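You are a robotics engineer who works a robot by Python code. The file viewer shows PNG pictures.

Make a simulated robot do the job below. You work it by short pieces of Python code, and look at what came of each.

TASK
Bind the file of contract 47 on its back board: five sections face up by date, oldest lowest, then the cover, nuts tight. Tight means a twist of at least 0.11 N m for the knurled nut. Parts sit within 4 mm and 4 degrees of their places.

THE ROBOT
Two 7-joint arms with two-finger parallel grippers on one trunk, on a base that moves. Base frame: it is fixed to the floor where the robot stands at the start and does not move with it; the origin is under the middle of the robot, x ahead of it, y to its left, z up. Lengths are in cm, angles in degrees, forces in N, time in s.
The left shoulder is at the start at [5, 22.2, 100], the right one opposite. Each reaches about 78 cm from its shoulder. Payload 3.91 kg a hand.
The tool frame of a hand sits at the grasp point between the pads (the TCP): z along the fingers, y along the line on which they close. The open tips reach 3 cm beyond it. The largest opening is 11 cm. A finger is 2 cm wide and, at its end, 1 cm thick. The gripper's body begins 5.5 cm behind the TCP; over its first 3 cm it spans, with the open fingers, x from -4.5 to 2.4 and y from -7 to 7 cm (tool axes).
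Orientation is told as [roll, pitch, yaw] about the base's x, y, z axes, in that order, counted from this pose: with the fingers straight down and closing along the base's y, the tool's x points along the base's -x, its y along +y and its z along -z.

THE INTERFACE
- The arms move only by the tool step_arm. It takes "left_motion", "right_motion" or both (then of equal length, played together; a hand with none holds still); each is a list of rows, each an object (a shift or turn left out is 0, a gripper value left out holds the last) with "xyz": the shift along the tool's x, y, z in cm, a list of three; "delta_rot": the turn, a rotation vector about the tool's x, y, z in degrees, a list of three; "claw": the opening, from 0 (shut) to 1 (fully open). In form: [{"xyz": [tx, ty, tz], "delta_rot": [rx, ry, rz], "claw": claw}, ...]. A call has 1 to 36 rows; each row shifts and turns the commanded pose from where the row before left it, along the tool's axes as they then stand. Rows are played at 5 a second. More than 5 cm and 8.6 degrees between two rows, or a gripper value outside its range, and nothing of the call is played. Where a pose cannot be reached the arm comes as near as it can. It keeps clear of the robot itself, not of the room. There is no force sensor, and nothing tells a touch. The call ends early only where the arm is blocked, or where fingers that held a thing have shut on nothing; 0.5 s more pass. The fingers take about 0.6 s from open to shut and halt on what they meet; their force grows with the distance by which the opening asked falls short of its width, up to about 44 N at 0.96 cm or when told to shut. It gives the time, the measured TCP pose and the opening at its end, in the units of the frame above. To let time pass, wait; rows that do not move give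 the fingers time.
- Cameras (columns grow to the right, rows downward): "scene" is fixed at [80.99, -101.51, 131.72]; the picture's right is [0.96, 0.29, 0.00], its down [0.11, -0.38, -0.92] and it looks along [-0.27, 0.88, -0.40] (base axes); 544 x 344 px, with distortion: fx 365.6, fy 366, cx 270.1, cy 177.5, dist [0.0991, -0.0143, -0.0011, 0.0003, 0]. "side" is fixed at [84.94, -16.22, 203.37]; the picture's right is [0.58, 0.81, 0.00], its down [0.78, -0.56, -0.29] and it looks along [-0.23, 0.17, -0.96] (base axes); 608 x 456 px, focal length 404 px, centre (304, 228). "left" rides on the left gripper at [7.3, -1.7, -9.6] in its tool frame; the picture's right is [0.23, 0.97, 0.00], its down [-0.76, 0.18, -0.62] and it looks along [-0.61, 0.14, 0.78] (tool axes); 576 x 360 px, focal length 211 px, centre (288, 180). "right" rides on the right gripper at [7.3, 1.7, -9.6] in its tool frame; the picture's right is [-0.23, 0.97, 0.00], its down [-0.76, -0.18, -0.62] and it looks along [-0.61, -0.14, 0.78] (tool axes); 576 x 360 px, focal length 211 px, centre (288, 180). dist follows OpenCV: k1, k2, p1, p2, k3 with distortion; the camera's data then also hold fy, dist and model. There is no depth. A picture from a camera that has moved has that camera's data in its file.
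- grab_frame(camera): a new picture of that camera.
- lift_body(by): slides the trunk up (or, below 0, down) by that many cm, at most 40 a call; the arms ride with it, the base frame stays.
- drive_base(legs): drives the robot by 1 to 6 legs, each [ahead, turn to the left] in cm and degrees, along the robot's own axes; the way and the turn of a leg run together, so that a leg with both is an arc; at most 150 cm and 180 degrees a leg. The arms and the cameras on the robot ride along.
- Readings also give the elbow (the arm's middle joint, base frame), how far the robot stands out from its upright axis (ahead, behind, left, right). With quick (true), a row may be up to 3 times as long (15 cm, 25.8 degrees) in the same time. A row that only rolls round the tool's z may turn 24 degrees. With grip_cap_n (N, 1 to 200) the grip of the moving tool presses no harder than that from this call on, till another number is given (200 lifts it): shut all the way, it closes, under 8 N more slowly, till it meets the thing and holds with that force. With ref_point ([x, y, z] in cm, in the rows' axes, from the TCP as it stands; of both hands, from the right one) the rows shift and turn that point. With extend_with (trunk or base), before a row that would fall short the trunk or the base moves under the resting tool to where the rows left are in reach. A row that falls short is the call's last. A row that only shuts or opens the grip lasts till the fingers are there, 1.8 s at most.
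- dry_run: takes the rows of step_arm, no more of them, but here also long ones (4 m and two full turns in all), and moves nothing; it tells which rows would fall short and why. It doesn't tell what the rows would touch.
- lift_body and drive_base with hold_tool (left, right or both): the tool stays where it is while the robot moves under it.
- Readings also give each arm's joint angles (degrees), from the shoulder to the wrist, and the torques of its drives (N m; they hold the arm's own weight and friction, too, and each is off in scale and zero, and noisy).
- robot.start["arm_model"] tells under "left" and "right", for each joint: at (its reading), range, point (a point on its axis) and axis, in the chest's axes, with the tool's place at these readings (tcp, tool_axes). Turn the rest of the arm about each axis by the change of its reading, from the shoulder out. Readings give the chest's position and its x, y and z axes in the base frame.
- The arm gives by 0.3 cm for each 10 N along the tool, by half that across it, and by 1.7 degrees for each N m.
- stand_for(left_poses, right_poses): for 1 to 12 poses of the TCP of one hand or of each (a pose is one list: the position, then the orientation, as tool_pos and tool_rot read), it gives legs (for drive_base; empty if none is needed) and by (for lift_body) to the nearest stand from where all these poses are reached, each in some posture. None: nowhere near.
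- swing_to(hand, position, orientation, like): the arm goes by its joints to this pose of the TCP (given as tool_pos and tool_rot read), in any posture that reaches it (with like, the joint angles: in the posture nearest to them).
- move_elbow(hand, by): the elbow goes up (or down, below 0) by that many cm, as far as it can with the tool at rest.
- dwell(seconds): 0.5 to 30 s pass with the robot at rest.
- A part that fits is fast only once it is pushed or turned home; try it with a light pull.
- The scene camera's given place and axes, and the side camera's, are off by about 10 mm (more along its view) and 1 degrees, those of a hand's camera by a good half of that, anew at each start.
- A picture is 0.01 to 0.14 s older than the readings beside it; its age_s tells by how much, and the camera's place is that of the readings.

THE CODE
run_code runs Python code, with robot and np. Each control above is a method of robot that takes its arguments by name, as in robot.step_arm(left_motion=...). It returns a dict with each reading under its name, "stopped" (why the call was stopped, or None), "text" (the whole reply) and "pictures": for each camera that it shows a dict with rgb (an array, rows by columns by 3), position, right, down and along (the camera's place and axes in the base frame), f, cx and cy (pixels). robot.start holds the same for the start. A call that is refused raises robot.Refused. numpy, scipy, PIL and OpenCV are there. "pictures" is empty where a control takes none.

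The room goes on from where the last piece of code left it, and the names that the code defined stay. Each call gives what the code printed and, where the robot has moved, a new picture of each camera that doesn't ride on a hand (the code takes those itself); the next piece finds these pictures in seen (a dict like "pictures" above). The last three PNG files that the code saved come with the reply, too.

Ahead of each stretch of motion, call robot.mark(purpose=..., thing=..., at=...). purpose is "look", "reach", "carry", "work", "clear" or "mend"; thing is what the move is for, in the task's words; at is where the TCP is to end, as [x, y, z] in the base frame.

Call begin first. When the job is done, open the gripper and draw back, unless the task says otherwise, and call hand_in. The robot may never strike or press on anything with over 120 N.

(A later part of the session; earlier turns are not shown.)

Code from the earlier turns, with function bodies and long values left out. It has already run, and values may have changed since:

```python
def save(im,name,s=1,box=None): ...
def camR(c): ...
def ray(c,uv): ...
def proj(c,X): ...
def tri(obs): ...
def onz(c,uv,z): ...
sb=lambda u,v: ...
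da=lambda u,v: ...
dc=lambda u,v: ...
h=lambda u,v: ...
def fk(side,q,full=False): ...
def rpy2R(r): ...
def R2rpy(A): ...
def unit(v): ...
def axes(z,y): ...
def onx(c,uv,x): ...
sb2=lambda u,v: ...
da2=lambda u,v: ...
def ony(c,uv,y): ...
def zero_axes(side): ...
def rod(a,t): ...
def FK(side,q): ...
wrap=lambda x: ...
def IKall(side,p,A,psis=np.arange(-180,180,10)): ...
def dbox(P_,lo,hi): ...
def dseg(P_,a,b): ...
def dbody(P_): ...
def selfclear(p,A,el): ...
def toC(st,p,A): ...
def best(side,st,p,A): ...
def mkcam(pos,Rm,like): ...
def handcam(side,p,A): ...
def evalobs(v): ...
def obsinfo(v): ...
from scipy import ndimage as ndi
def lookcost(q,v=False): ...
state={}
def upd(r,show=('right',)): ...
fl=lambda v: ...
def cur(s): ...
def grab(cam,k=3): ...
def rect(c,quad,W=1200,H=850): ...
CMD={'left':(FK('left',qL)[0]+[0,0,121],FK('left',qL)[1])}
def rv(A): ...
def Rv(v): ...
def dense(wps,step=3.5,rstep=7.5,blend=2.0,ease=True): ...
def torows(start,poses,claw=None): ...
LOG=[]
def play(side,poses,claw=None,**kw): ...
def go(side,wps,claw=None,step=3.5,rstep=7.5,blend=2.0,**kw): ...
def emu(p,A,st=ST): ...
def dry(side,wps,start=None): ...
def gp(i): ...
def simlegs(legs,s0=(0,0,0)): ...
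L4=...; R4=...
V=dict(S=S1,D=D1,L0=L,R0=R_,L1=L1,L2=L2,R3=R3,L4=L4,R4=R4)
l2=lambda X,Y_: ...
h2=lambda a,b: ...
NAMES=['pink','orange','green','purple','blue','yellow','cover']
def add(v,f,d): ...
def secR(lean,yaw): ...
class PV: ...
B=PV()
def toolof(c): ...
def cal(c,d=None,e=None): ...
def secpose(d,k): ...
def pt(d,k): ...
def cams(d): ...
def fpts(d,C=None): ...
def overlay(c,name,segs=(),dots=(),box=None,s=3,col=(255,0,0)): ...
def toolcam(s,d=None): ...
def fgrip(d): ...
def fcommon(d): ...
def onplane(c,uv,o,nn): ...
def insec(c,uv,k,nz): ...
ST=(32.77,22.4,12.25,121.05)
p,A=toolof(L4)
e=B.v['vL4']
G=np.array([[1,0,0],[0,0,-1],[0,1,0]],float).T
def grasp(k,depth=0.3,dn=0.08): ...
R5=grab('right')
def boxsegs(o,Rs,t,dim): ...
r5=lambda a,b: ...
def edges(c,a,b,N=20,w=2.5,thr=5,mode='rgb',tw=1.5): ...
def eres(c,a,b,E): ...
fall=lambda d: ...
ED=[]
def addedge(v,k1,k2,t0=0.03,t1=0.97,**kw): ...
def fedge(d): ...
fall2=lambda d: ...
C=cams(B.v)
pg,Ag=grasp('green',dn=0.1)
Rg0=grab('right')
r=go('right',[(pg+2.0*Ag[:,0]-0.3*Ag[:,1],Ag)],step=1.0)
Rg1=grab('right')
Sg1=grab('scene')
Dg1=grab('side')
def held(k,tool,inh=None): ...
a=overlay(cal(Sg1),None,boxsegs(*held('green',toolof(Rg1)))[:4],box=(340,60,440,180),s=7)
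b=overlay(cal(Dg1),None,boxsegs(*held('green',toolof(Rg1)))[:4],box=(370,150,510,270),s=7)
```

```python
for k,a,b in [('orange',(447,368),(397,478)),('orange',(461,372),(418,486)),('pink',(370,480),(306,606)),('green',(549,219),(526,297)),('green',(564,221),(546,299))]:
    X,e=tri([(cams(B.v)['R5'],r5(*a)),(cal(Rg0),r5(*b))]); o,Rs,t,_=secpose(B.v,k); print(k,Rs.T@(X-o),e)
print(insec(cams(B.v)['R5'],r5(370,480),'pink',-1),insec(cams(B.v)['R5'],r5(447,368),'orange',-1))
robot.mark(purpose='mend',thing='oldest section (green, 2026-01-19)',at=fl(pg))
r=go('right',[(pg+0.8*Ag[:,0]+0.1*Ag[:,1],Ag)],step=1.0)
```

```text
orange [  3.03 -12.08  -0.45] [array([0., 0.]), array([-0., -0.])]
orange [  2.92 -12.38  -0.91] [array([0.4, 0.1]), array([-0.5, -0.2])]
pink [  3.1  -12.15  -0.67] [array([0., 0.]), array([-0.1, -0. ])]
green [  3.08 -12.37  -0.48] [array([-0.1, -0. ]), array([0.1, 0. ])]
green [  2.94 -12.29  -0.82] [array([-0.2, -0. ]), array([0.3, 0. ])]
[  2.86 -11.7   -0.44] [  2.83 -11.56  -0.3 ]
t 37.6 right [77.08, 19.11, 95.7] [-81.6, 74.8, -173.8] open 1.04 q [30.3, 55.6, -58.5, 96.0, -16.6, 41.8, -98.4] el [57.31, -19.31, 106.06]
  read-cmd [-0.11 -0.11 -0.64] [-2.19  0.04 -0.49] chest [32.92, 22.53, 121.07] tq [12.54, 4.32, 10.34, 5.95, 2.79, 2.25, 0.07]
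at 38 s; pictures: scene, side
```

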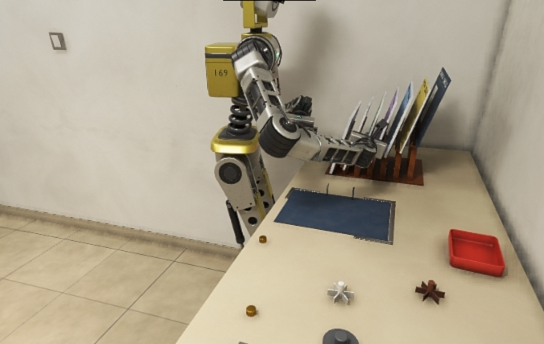

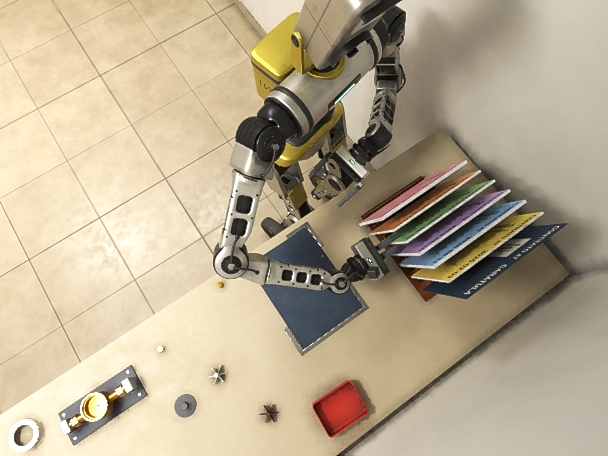

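```python
GU,GD=4.7,0.9
def goff(k):
    H,W,e=secpose(B.v,k)[3]; return np.array([GU+10.5-H/2,-14.85+GD,0])
def grasp(k,dn=0.08):
    o,Rs,t,dim=secpose(B.v,k); return o+Rs@(goff(k)+[0,0,dn]),Rs@G
def held(k,tool,inh=None):
    p,A=tool; _,_,t,dim=secpose(B.v,k); inh=np.zeros(6) if inh is None else inh
    Rs=A@Rv(inh[3:])@G.T; return p+A@inh[:3]-Rs@goff(k),Rs,t,dim
p1,A1=grasp('green')
robot.mark(purpose='mend',thing='oldest section (green, 2026-01-19)',at=fl(p1))
pn=pg+0.2*Ag[:,1]
poses=[(pn+0.3*Ag[:,0],Ag),(pn,Ag),(pn,Ag)]+dense([(pn,Ag),(p1-0.6*Ag[:,2],A1),(p1,A1)],step=1.6)
r=play('right',poses,claw=[None,None]+[0.2]*(len(poses)-2))
R6=grab('right')
overlay(cal(R6),'a.png',boxsegs(*secpose(B.v,'green')),box=(100,0,576,300),s=3);
```

```text
t 40.3 right [78.09, 19.68, 100.33] [-90.4, 75.0, 178.3] open 2.25 q [34.0, 56.7, -57.1, 99.2, -16.4, 40.9, -93.0] el [57.95, -19.34, 106.97]
  read-cmd [-0.05 -0.11  0.2 ] [ 0.1  -0.07  0.11] chest [32.71, 22.4, 121.12] tq [9.34, 4.43, 5.86, 3.02, 0.59, 0.28, -0.02]
at 40 s; pictures: scene, side, a.png
```

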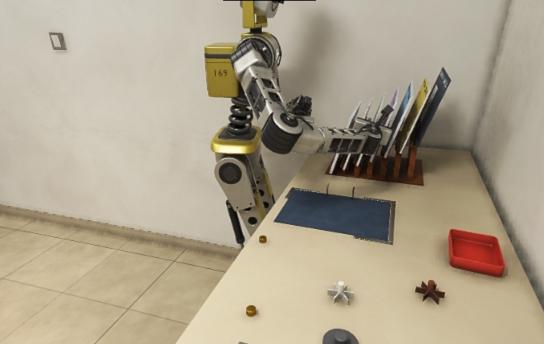

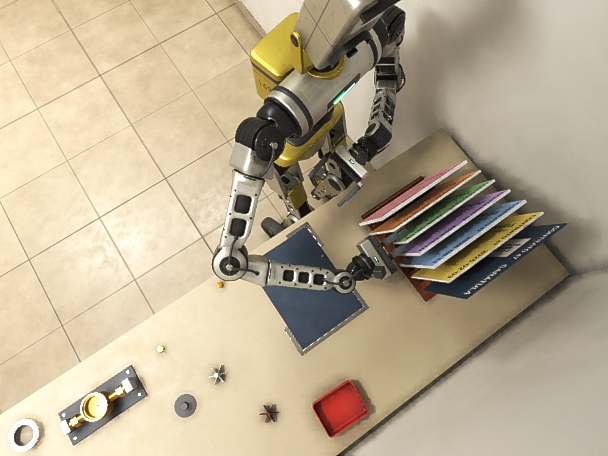

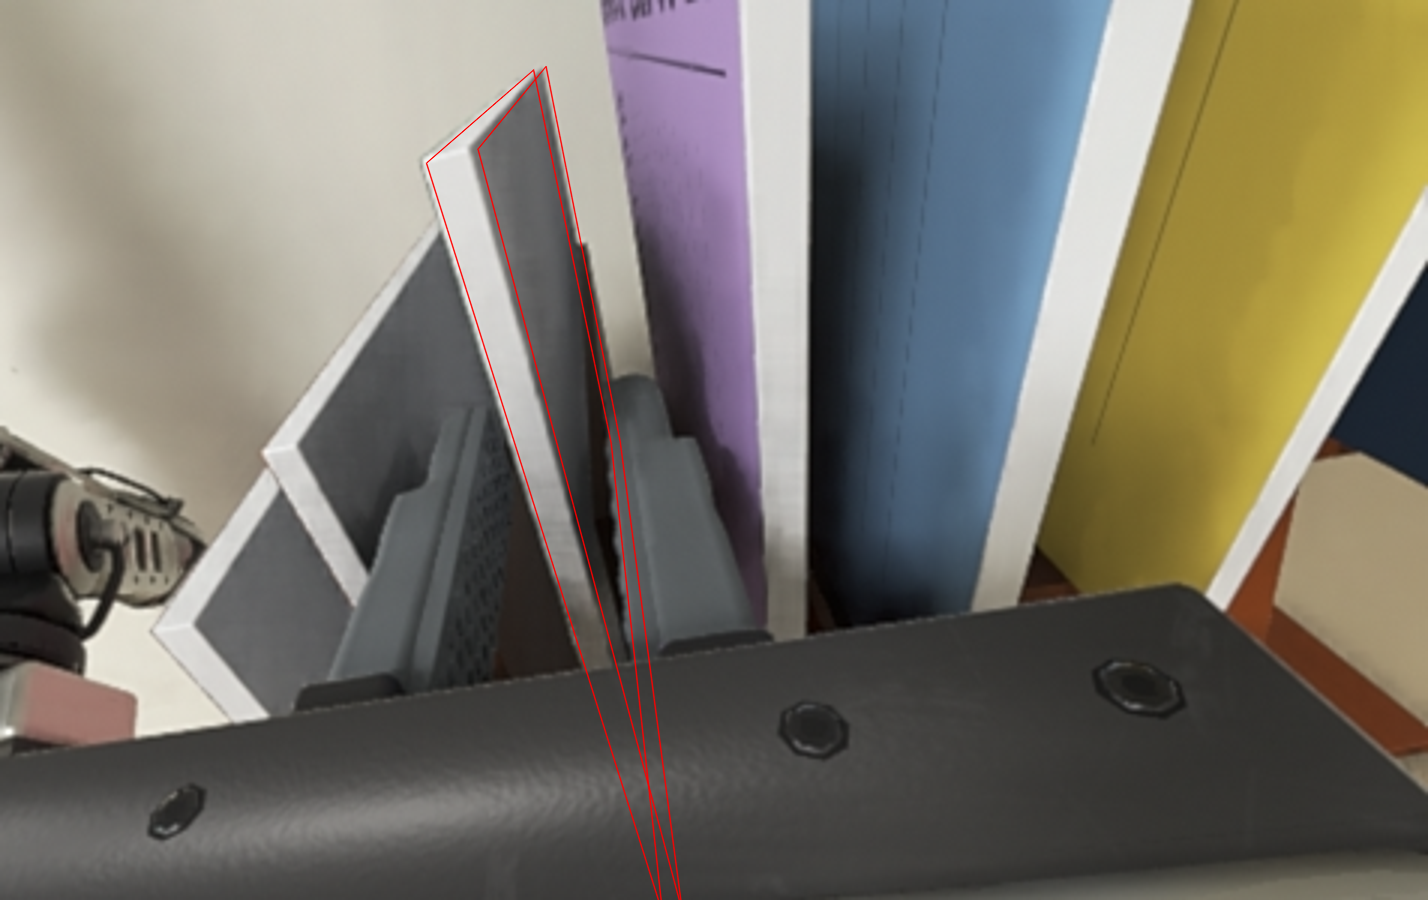

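```python
r=play('right',[(p1,A1)],claw=0)
Rg0=grab('right')
if state['right_opening']<0.75:
    robot.mark(purpose='carry',thing='oldest section (green, 2026-01-19)',at=[56.5,-10.4,82.5])
    r=go('right',[(p1+2.5*A1[:,0]-0.4*A1[:,1],A1)],step=1.2)
Rg1=grab('right')
overlay(cal(Rg0),'a.png',boxsegs(*held('green',toolof(Rg0))),box=(100,0,576,300),s=3);
overlay(cal(Rg1),'b.png',boxsegs(*held('green',toolof(Rg1))),box=(100,0,576,300),s=3);
```

```text
t 40.9 right [78.12, 19.68, 100.32] [-90.4, 75.0, 178.2] open 0.56 q [34.0, 56.7, -57.1, 99.2, -16.3, 40.8, -93.1] el [57.95, -19.34, 106.97]
  read-cmd [-0.02 -0.11  0.19] [ 0.1  -0.07  0.01] chest [32.71, 22.4, 121.12] tq [8.63, 4.59, 5.5, 3.39, 0.55, 0.41, 0.0]
t 42.4 right [78.39, 19.74, 102.77] [-90.1, 75.1, 178.4] open 0.56 q [36.6, 58.5, -56.9, 102.0, -16.8, 39.5, -89.2] el [58.24, -19.65, 107.77]
  read-cmd [-0.02 -0.04  0.12] [ 0.02 -0.17 -0.08] chest [32.72, 22.41, 121.12] tq [10.17, 3.79, 7.65, 3.27, 1.29, 0.51, -0.01]
at 42 s; pictures: scene, side, a.png, b.png
```

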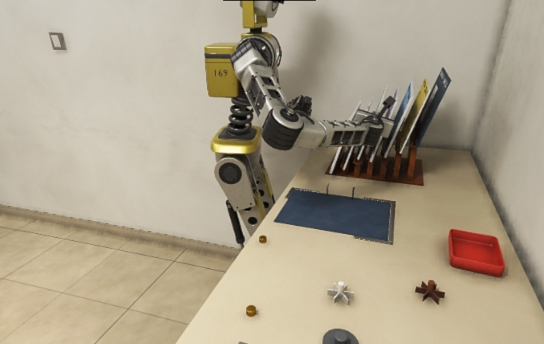

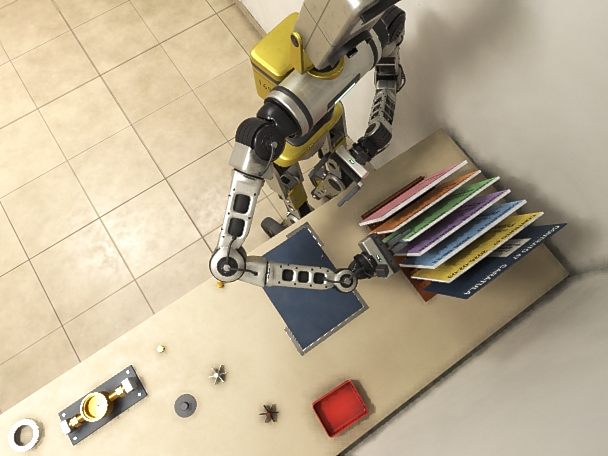

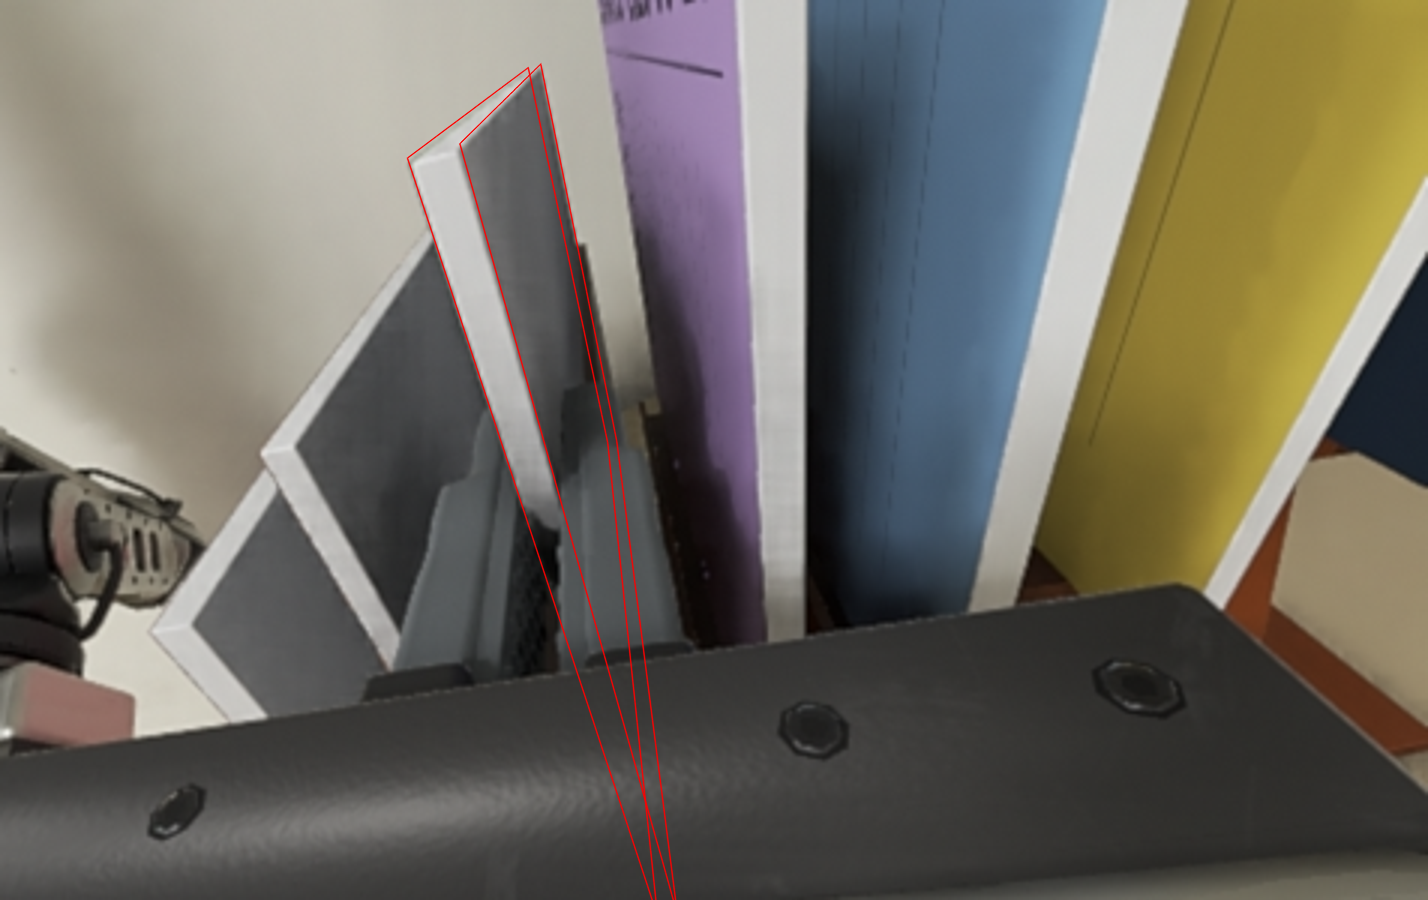

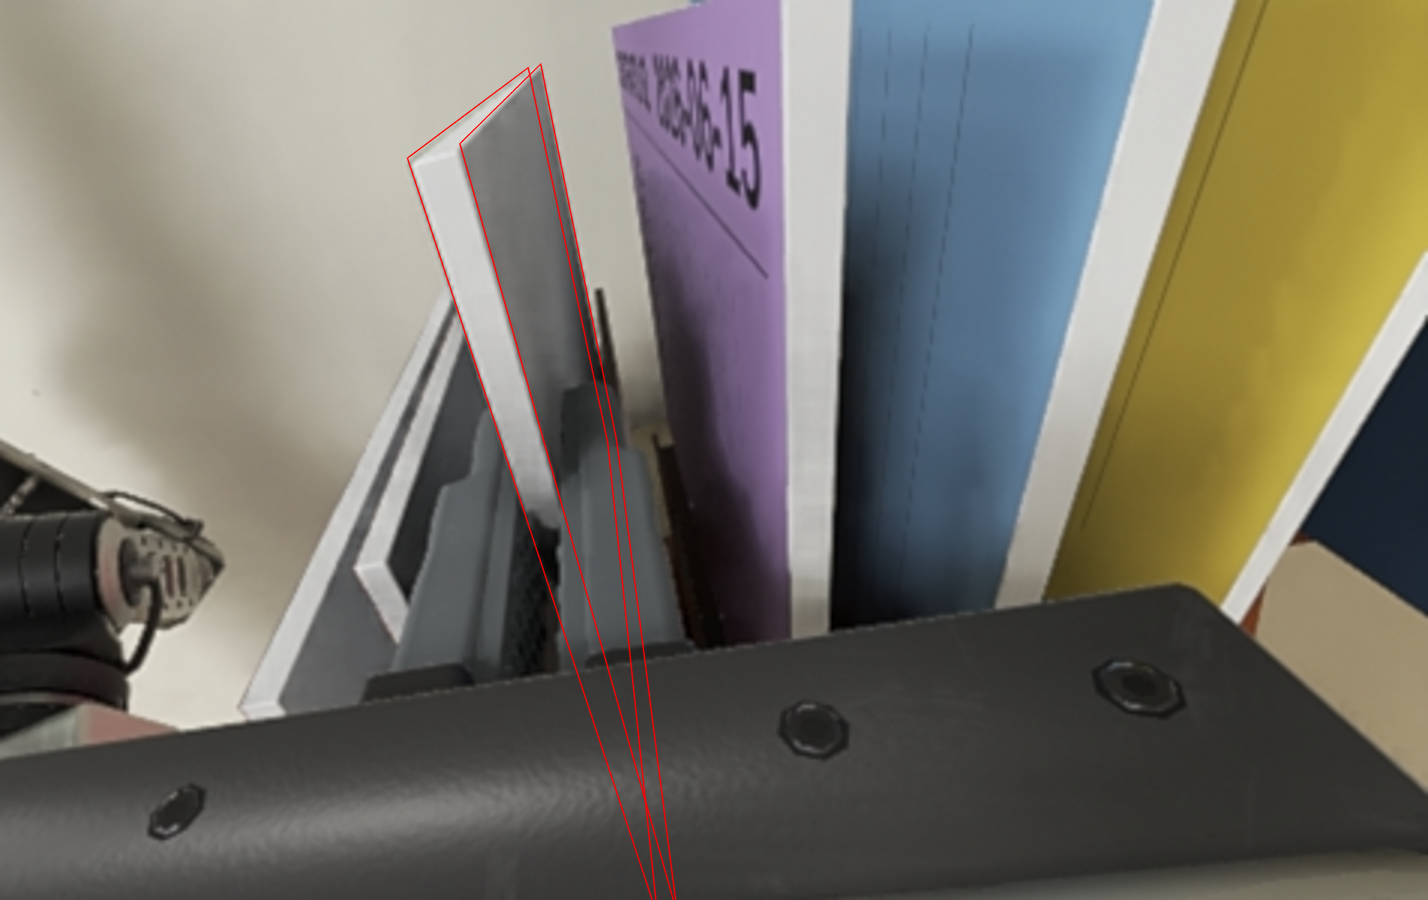

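```python
INRACK=set(NAMES)
def post(i): return B.v['p%dt'%i].copy()
def place(k,zunder):
    t,dim=secpose(B.v,k)[2:]; v=rod([0,0,1],np.radians(-1.42))@[1,0,0]; nz=np.array([0,0,1.]); Rs=np.array([np.cross(v,nz),v,nz]).T
    m=(post(1)+post(2))/2; o=np.array([m[0],m[1],zunder+t/2])+Rs@[dim[0]/2-dim[2],0,0]
    return o+Rs@goff(k),Rs@G
GPd=np.array([[x,y,z] for x in(-4.5,-1,2.4) for y in np.linspace(-6,6,7) for z in(-5.5,-11)]+[[x,y,z] for x in (5.5,9.5) for y in (0,3.5) for z in(-8,-12)])
FP=np.array([[x,y,z] for x in(-1,1) for y in(-1.4,1.4) for z in(3,0,-3)])
def clear(pose,k=None,ztop=80.3):
    p,A=pose; Pg=p+np.vstack([GPd,FP])@A.T; Pts=Pg
    if k:
        o,Rs,t,dim=held(k,pose); Ps=o+np.array([[a,b,c] for a in np.linspace(-.5,.5,15)*dim[0] for b in np.linspace(-.5,.5,21)*dim[1] for c in(-t/2,t/2)])@Rs.T; Pts=np.vstack([Pg,Ps])
    d={'sec':99,'rest':99}
    for j in NAMES:
        o,Rs,t,dim=secpose(B.v,j); Q=(Pts-o)@Rs; H=dim[0]/2
        if j in INRACK and j!=k: d['sec']=min(d['sec'],dbox(Q,[-H,-dim[1]/2,-t/2],[H,dim[1]/2,t/2]).min())
        d['rest']=min(d['rest'],dbox(Q,[-H-1,-12.3,-t/2-.42],[-H+13.6,12.3,-t/2]).min(),dbox(Q,[-H-12,-12.3,-t/2-.42],[-H+.8,12.3,-t/2+1.7]).min())
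    tq=(Pts-[52.1,0,80])@rod([0,0,1],np.radians(-1.42)); d['table']=dbox(tq,[0,-100,-3.5],[70,65,0]).min()
    d['posts']=dbox(Pts,[66,2.5,80],[75.5,4,84.8]).min(); d['stack']=dbox(Pts,[55,-17.5,80],[86,5,ztop]).min()
    lp,lA=CMD['left']; Q=(Pts-lp)@lA; d['left']=min(dbox(Q,[-4.5,-7,-24],[2.4,7,3]).min(),dbox(Q,[0,-4,-13],[10,1,-7]).min())
    d['body']=dbody((Pts-[ST[0],ST[1],ST[3]])@rod([0,0,1],np.radians(ST[2]))).min()
    return d
def check(poses,k=None,ztop=80.3,q=None,start=None):
    seq=[start or CMD['right']]+poses; ds=[]
    for a,b in zip(seq[:-1],seq[1:]):
        for f in(.33,.67,1): ds.append(clear((a[0]+f*(b[0]-a[0]),Rv(f*rv(b[1]@a[1].T))@a[1]),k,ztop))
    print(len(poses),'rows',{n_:(round(float(min(d[n_] for d in ds)),1),int(np.argmin([d[n_] for d in ds]))//3) for n_ in ds[0]})
    q=np.array(state['right_joint angles']) if q is None else q; Q=[];sc=[]
    for p,A in poses:
        pc,Ac=toC(ST,p,A); s=IKall('right',pc,Ac,np.arange(-180,180,2))
        if not s: print('unreachable',p); return
        x=min(s,key=lambda x:np.linalg.norm(x[0]-q)); q=x[0]; Q.append(q); sc.append(selfclear(pc,Ac,x[2]))
    Q=np.array(Q); print(' qmin',Q.min(0).round(),'qmax',Q.max(0).round(),'end',q.round(),'self',round(min(sc),1)); return q
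INRACK.discard('green')
ph,Ah=place('green',86.8); print(ph)
w1=p1+2.8*A1[:,0]-0.8*A1[:,1]
wps=[(w1-5*A1[:,2],A1),(w1-31.5*A1[:,2],A1),(ph+[0,0,3.5],Ah),(ph,Ah)]
poses=dense([CMD['right']]+wps,step=[3,3.5,3.5,1.8],rstep=7); check(poses,'green'); print(dry('right',poses)['text'])
```

```text
[ 56.53 -10.42  87.11]
30 rows {'sec': (0.2, 18), 'rest': (0.5, 0), 'table': (1.4, 29), 'posts': (2.0, 29), 'stack': (3.9, 29), 'left': (9.4, 26), 'body': (11.3, 27)}
 qmin [ -66.   -6.  -57.   72.  -16.   38. -131.] qmax [ 36.  95.  26. 118.  62.  94. -65.] end [-63.  -5.  25. 112.  -4.  40. -68.] self 0.4
every row is in reach
at 42 s; pictures: scene, side
```

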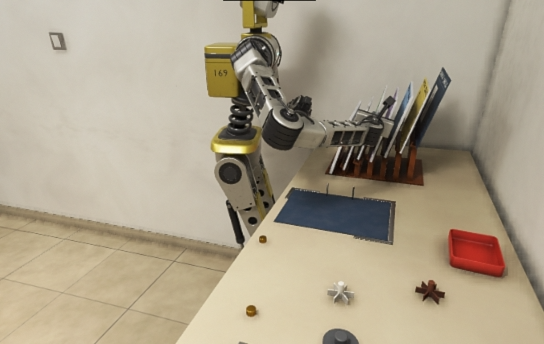

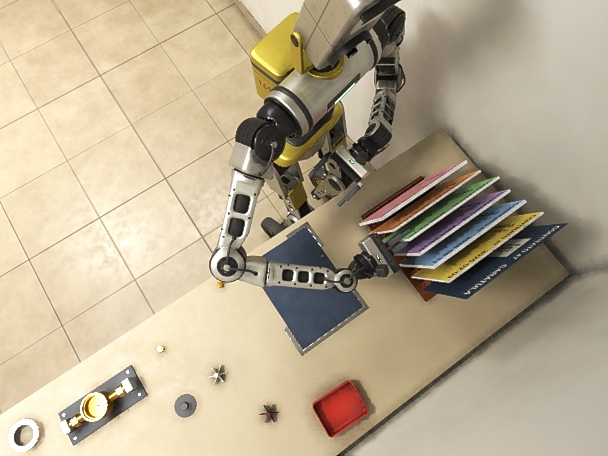

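```python
def mid(Aa,Ab,f): return Rv(f*rv(Ab@Aa.T))@Aa
e1=w1-31.5*A1[:,2]
wps=[(w1-5*A1[:,2],A1),(e1,A1),(np.array([70.5,-15,98]),mid(A1,Ah,.33)),(ph+[0,0,3.5],Ah),(ph,Ah)]
poses=dense([CMD['right']]+wps,step=[3,3.5,3.5,3.5,1.8],rstep=7); check(poses,'green'); d=dry('right',poses); print(d['text'])
cl=min(clear(p,'green')['sec'] for p in poses)
if cl>1.8 and 'every row' in d['text']:
    robot.mark(purpose='carry',thing='oldest section (green, 2026-01-19)',at=fl(place('green',82)[0]))
    r=play('right',poses)
    W={k:grab(k) for k in('left','right','scene','side')}
    tl=toolof(W['right']); hs=held('green',tl)
    def holes(hs,nz=1): o,Rs,t,dim=hs; return [o+Rs@[-dim[0]/2+dim[2],s,nz*t/2] for s in(-4,4)]
    overlay(cal(W['left'],e=B.v['vL4']),'a.png',boxsegs(*hs),holes(hs),box=(0,0,340,170),s=4)
    overlay(cal(W['right']),'b.png',boxsegs(*hs),[post(1),post(2)],box=(100,0,576,300),s=3)
    a=overlay(cal(W['scene']),None,boxsegs(*hs),box=(250,150,410,270),s=5);b=overlay(cal(W['side']),None,boxsegs(*hs)[:4],box=(230,210,380,360),s=4); save(np.hstack([a,b]),'c.png')
```

```text
30 rows {'sec': (1.3, 2), 'rest': (0.5, 0), 'table': (1.4, 29), 'posts': (2.0, 29), 'stack': (3.9, 29), 'left': (9.5, 26), 'body': (11.3, 27)}
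 qmin [ -62.   59.  -65.   71.  -16.   40. -130.] qmax [ 36.  92. -14. 118.  81.  97. -90.] end [ -55.   62.  -37.  112.   81.   89. -127.] self 9.4
every row is in reach
at 42 s; pictures: scene, side
```

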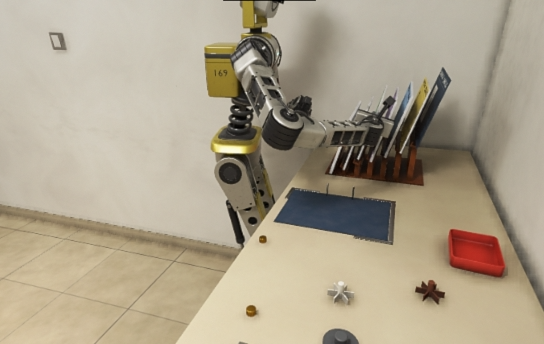

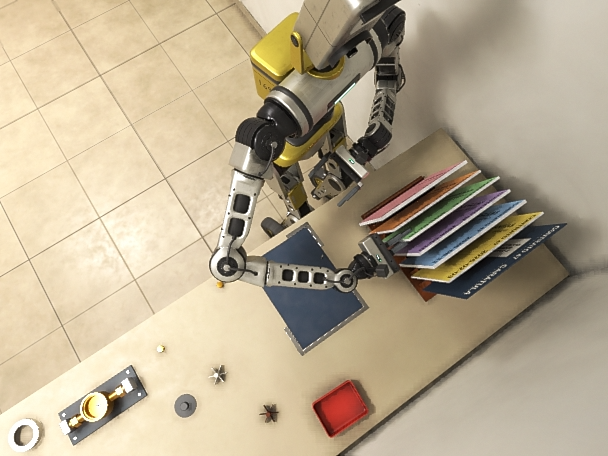

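```python
print([round(clear(p,'green')['sec'],1) for p in poses])
robot.mark(purpose='carry',thing='oldest section (green, 2026-01-19)',at=fl(place('green',82)[0]))
r=play('right',poses)
def holes(hs,nz=1): o,Rs,t,dim=hs; return [o+Rs@[-dim[0]/2+dim[2],s,nz*t/2] for s in(-4,4)]
def graball(): return {k:grab(k) for k in('left','right','scene','side')}
W=graball()
def show(W,hs,eL=None,eR=None):
    overlay(cal(W['left'],e=B.v['vL4'] if eL is None else eL),'a.png',boxsegs(*hs),holes(hs),box=(0,0,340,170),s=4)
    overlay(cal(W['right'],e=eR),'b.png',boxsegs(*hs),[post(1),post(2)],box=(200,0,440,240),s=4)
    a=overlay(cal(W['scene']),None,boxsegs(*hs),box=(250,150,410,270),s=5);b=overlay(cal(W['side']),None,boxsegs(*hs)[:4],box=(230,210,380,360),s=4); save(np.hstack([a,b]),'c.png')
show(W,held('green',toolof(W['right'])))
print(toolof(W['left'])[0],toolof(L4)[0])
```

```text
[np.float64(1.5), np.float64(1.3), np.float64(2.3), np.float64(2.2), np.float64(2.2), np.float64(2.2), np.float64(2.2), np.float64(2.2), np.float64(2.2), np.float64(2.2), np.float64(2.5), np.float64(2.6), np.float64(2.8), np.float64(3.3), np.float64(3.1), np.float64(2.9), np.float64(2.8), np.float64(2.8), np.float64(3.2), np.float64(4.0), np.float64(5.2), np.float64(6.2), np.float64(7.6), np.float64(9.2), np.float64(11.0), np.float64(12.9), np.float64(14.2), np.float64(14.6), np.float64(14.6), np.float64(14.6)]
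t 48.9 right [56.52, -10.37, 87.09] [-90.1, 0.2, 88.7] open 0.56 q [-17.4, 71.0, -83.8, 111.1, 91.6, 106.2, -128.5] el [44.98, -25.49, 110.33]
  read-cmd [-0.01  0.05 -0.02] [-0.2  -0.1   0.12] chest [32.8, 22.47, 121.16] tq [-0.62, 8.09, 0.58, 3.18, -1.13, 1.58, 0.14]
[52.7  16.24 94.43] [52.56 16.25 94.44]
at 49 s; pictures: scene, side, a.png, b.png, c.png
```

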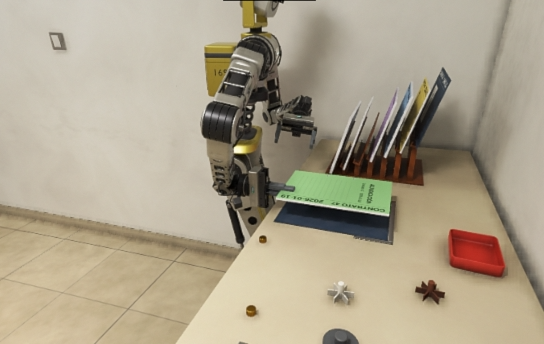

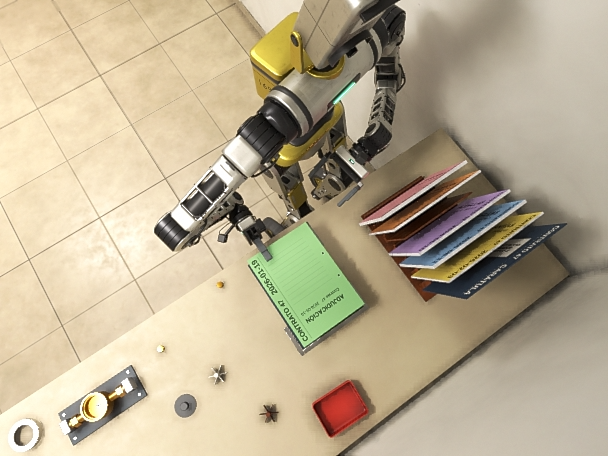

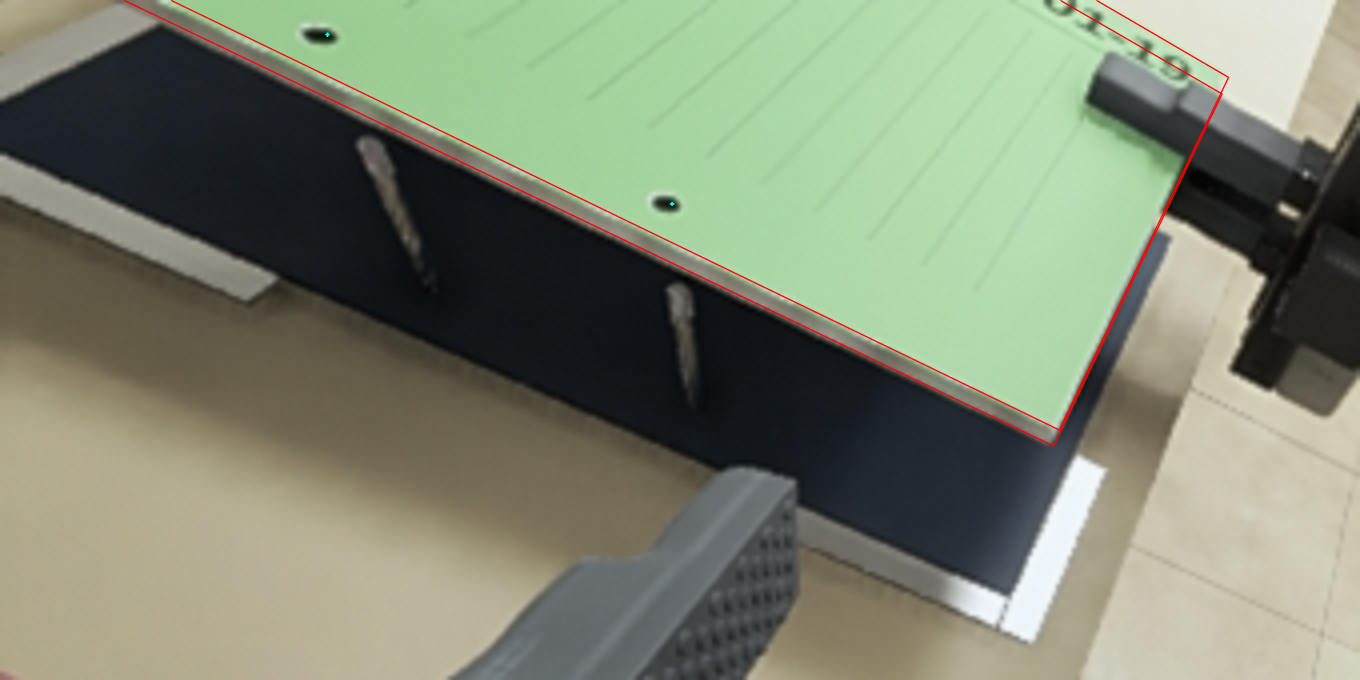

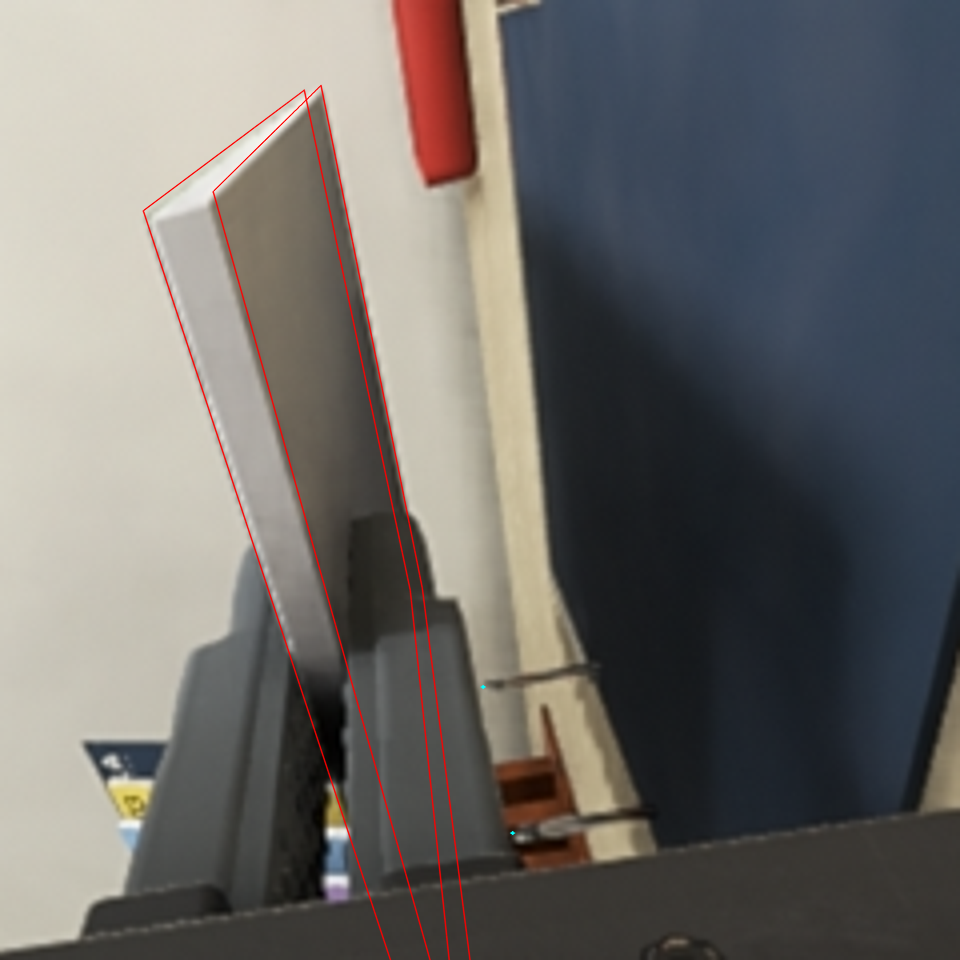

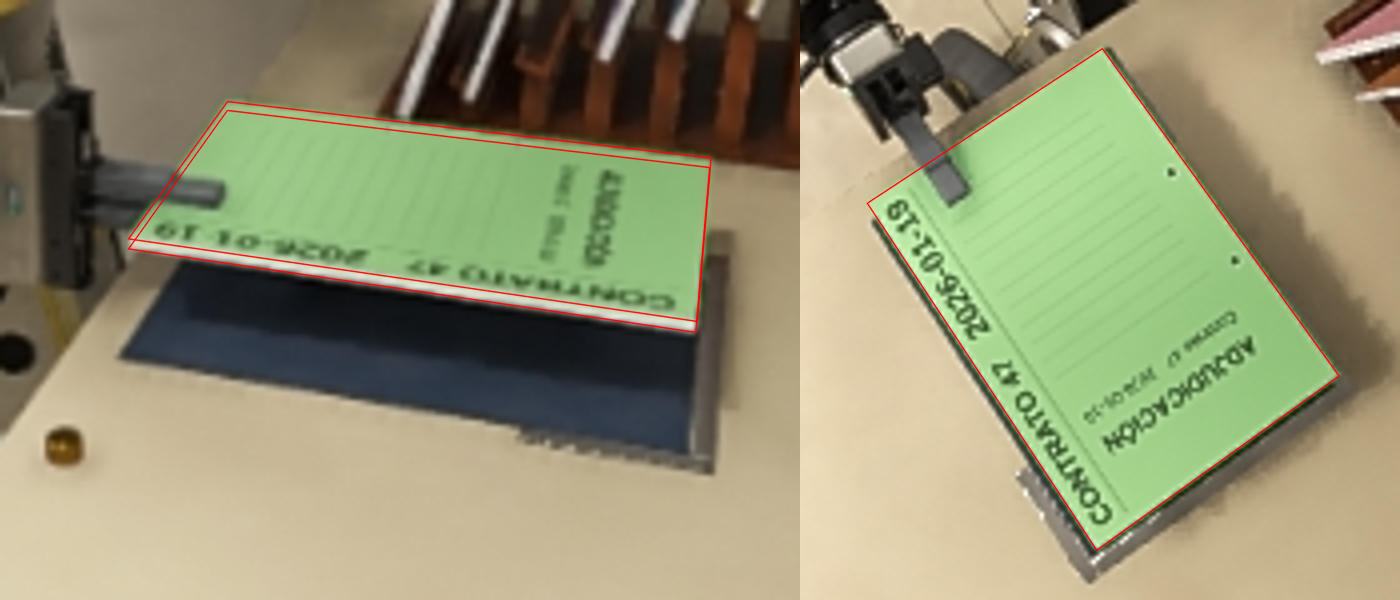

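```python
C=cams(B.v); cL=C['L4']
REF=[]
def addref(uv1,uv2,z=None,dist=None):
    f=(lambda uv:onz(cL,uv,z)) if z is not None else (lambda uv:ray(cL,uv)[0]+dist*ray(cL,uv)[1])
    E=edges(cL,f(h(*uv1)),f(h(*uv2)),N=14,w=1.5,tw=1.); uv=np.array([e[1] for e in E]); m=uv.mean(0); t=np.linalg.svd(uv-m)[2][0]; s=(uv-m)@t
    print(len(E),round(float(np.std((uv-m)@[-t[1],t[0]])),2),end=' | '); REF.append((m+t*s.min(),m+t*s.max(),z,dist))
addref((10,124),(145,184),80.1); addref((190,182),(300,228),80.15); addref((310,233),(440,290),80.15); addref((510,345),(612,388),80.1); addref((648,388),(686,300),80.1)
addref((158,185),(172,177),80.2); addref((700,355),(620,570),80); addref((1012,195),(1015,270),dist=200); addref((1022,275),(1110,205),dist=200); addref((1128,215),(1290,318),dist=220); addref((1197,10),(1235,85),dist=150)
def refsegs(c):
    return [tuple(onz(c,uv,z) if z is not None else ray(c,uv)[0]+dist*ray(c,uv)[1] for uv in(a,b)) for a,b,z,dist in REF]
def obscam(img,d,e):
    c=cal(L4,d,d['vL4']); return mkcam(c['position']+e[:3],Rv(e[3:])@camR(c),img)
def register(img,e0=np.zeros(6),verbose=True):
    segs=refsegs(cams(B.v)['L4']); F=PV(); F.add('e',[0]*6,[.15]*3+[.15]*3); F.v['e']=e0.copy()
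    for w in(3,1.5,1.2):
        c=obscam(img,B.v,F.v['e']); Es=[(a,b,edges(c,a,b,N=12,w=w,tw=1.)) for a,b in segs]; Es=[x for x in Es if len(x[2])>4]
        F.solve(lambda d:np.concatenate([eres(obscam(img,B.v,d['e']),a,b,E)/.25 for a,b,E in Es]))
    if verbose: print('\nreg',F.v['e'],np.array([eres(obscam(img,B.v,F.v['e']),a,b,E).mean() for a,b,E in Es]))
    return F.v['e']
eL=register(W['left'])
def cyl(c0,r,z0,z1,cam):
    th=np.linspace(0,2*np.pi,17); s=[]
    for z in(z0,z1):
        P_=np.c_[c0[0]+r*np.cos(th),c0[1]+r*np.sin(th),np.full(17,z)]; s+=list(zip(P_[:-1],P_[1:]))
    d=unit(np.cross(np.r_[c0[:2],0]-cam['position'],[0,0,1]))
    for sg in(1,-1): s.append((np.r_[c0[:2],z0]+sg*r*d,np.r_[c0[:2],z1]+sg*r*d))
    return s
def postsegs(c): return sum([cyl(post(i),.25,post(i)[2]-.8,post(i)[2],c)+cyl(post(i),.2,80.3,post(i)[2]-.8,c) for i in(1,2)],[])
def gam(c,g=.6): c=dict(c); c['rgb']=255*(np.clip(c['rgb'],0,255)/255)**g; return c
c=obscam(W['left'],B.v,eL); overlay(gam(c),'a.png',postsegs(c),box=(65,0,195,110),s=10)
c=cal(W['right']); overlay(gam(c),'b.png',postsegs(c),box=(310,155,375,220),s=14);overlay(gam(c),'c.png',box=(310,155,375,220),s=14);
```

```text
14 0.07 | 14 0.04 | 14 0.04 | 14 0.06 | 14 0.16 | 14 0.12 | 14 0.13 | 14 0.06 | 14 0.18 | 2 0.0 | 14 0.1 | 
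reg [-0.02 -0.   -0.1  -0.12 -0.16  0.07] [ 0.02 -0.02  0.01 -0.01  0.09 -0.01  0.07 -0.32 -0.03  0.05]
at 49 s; pictures: a.png, b.png, c.png
```

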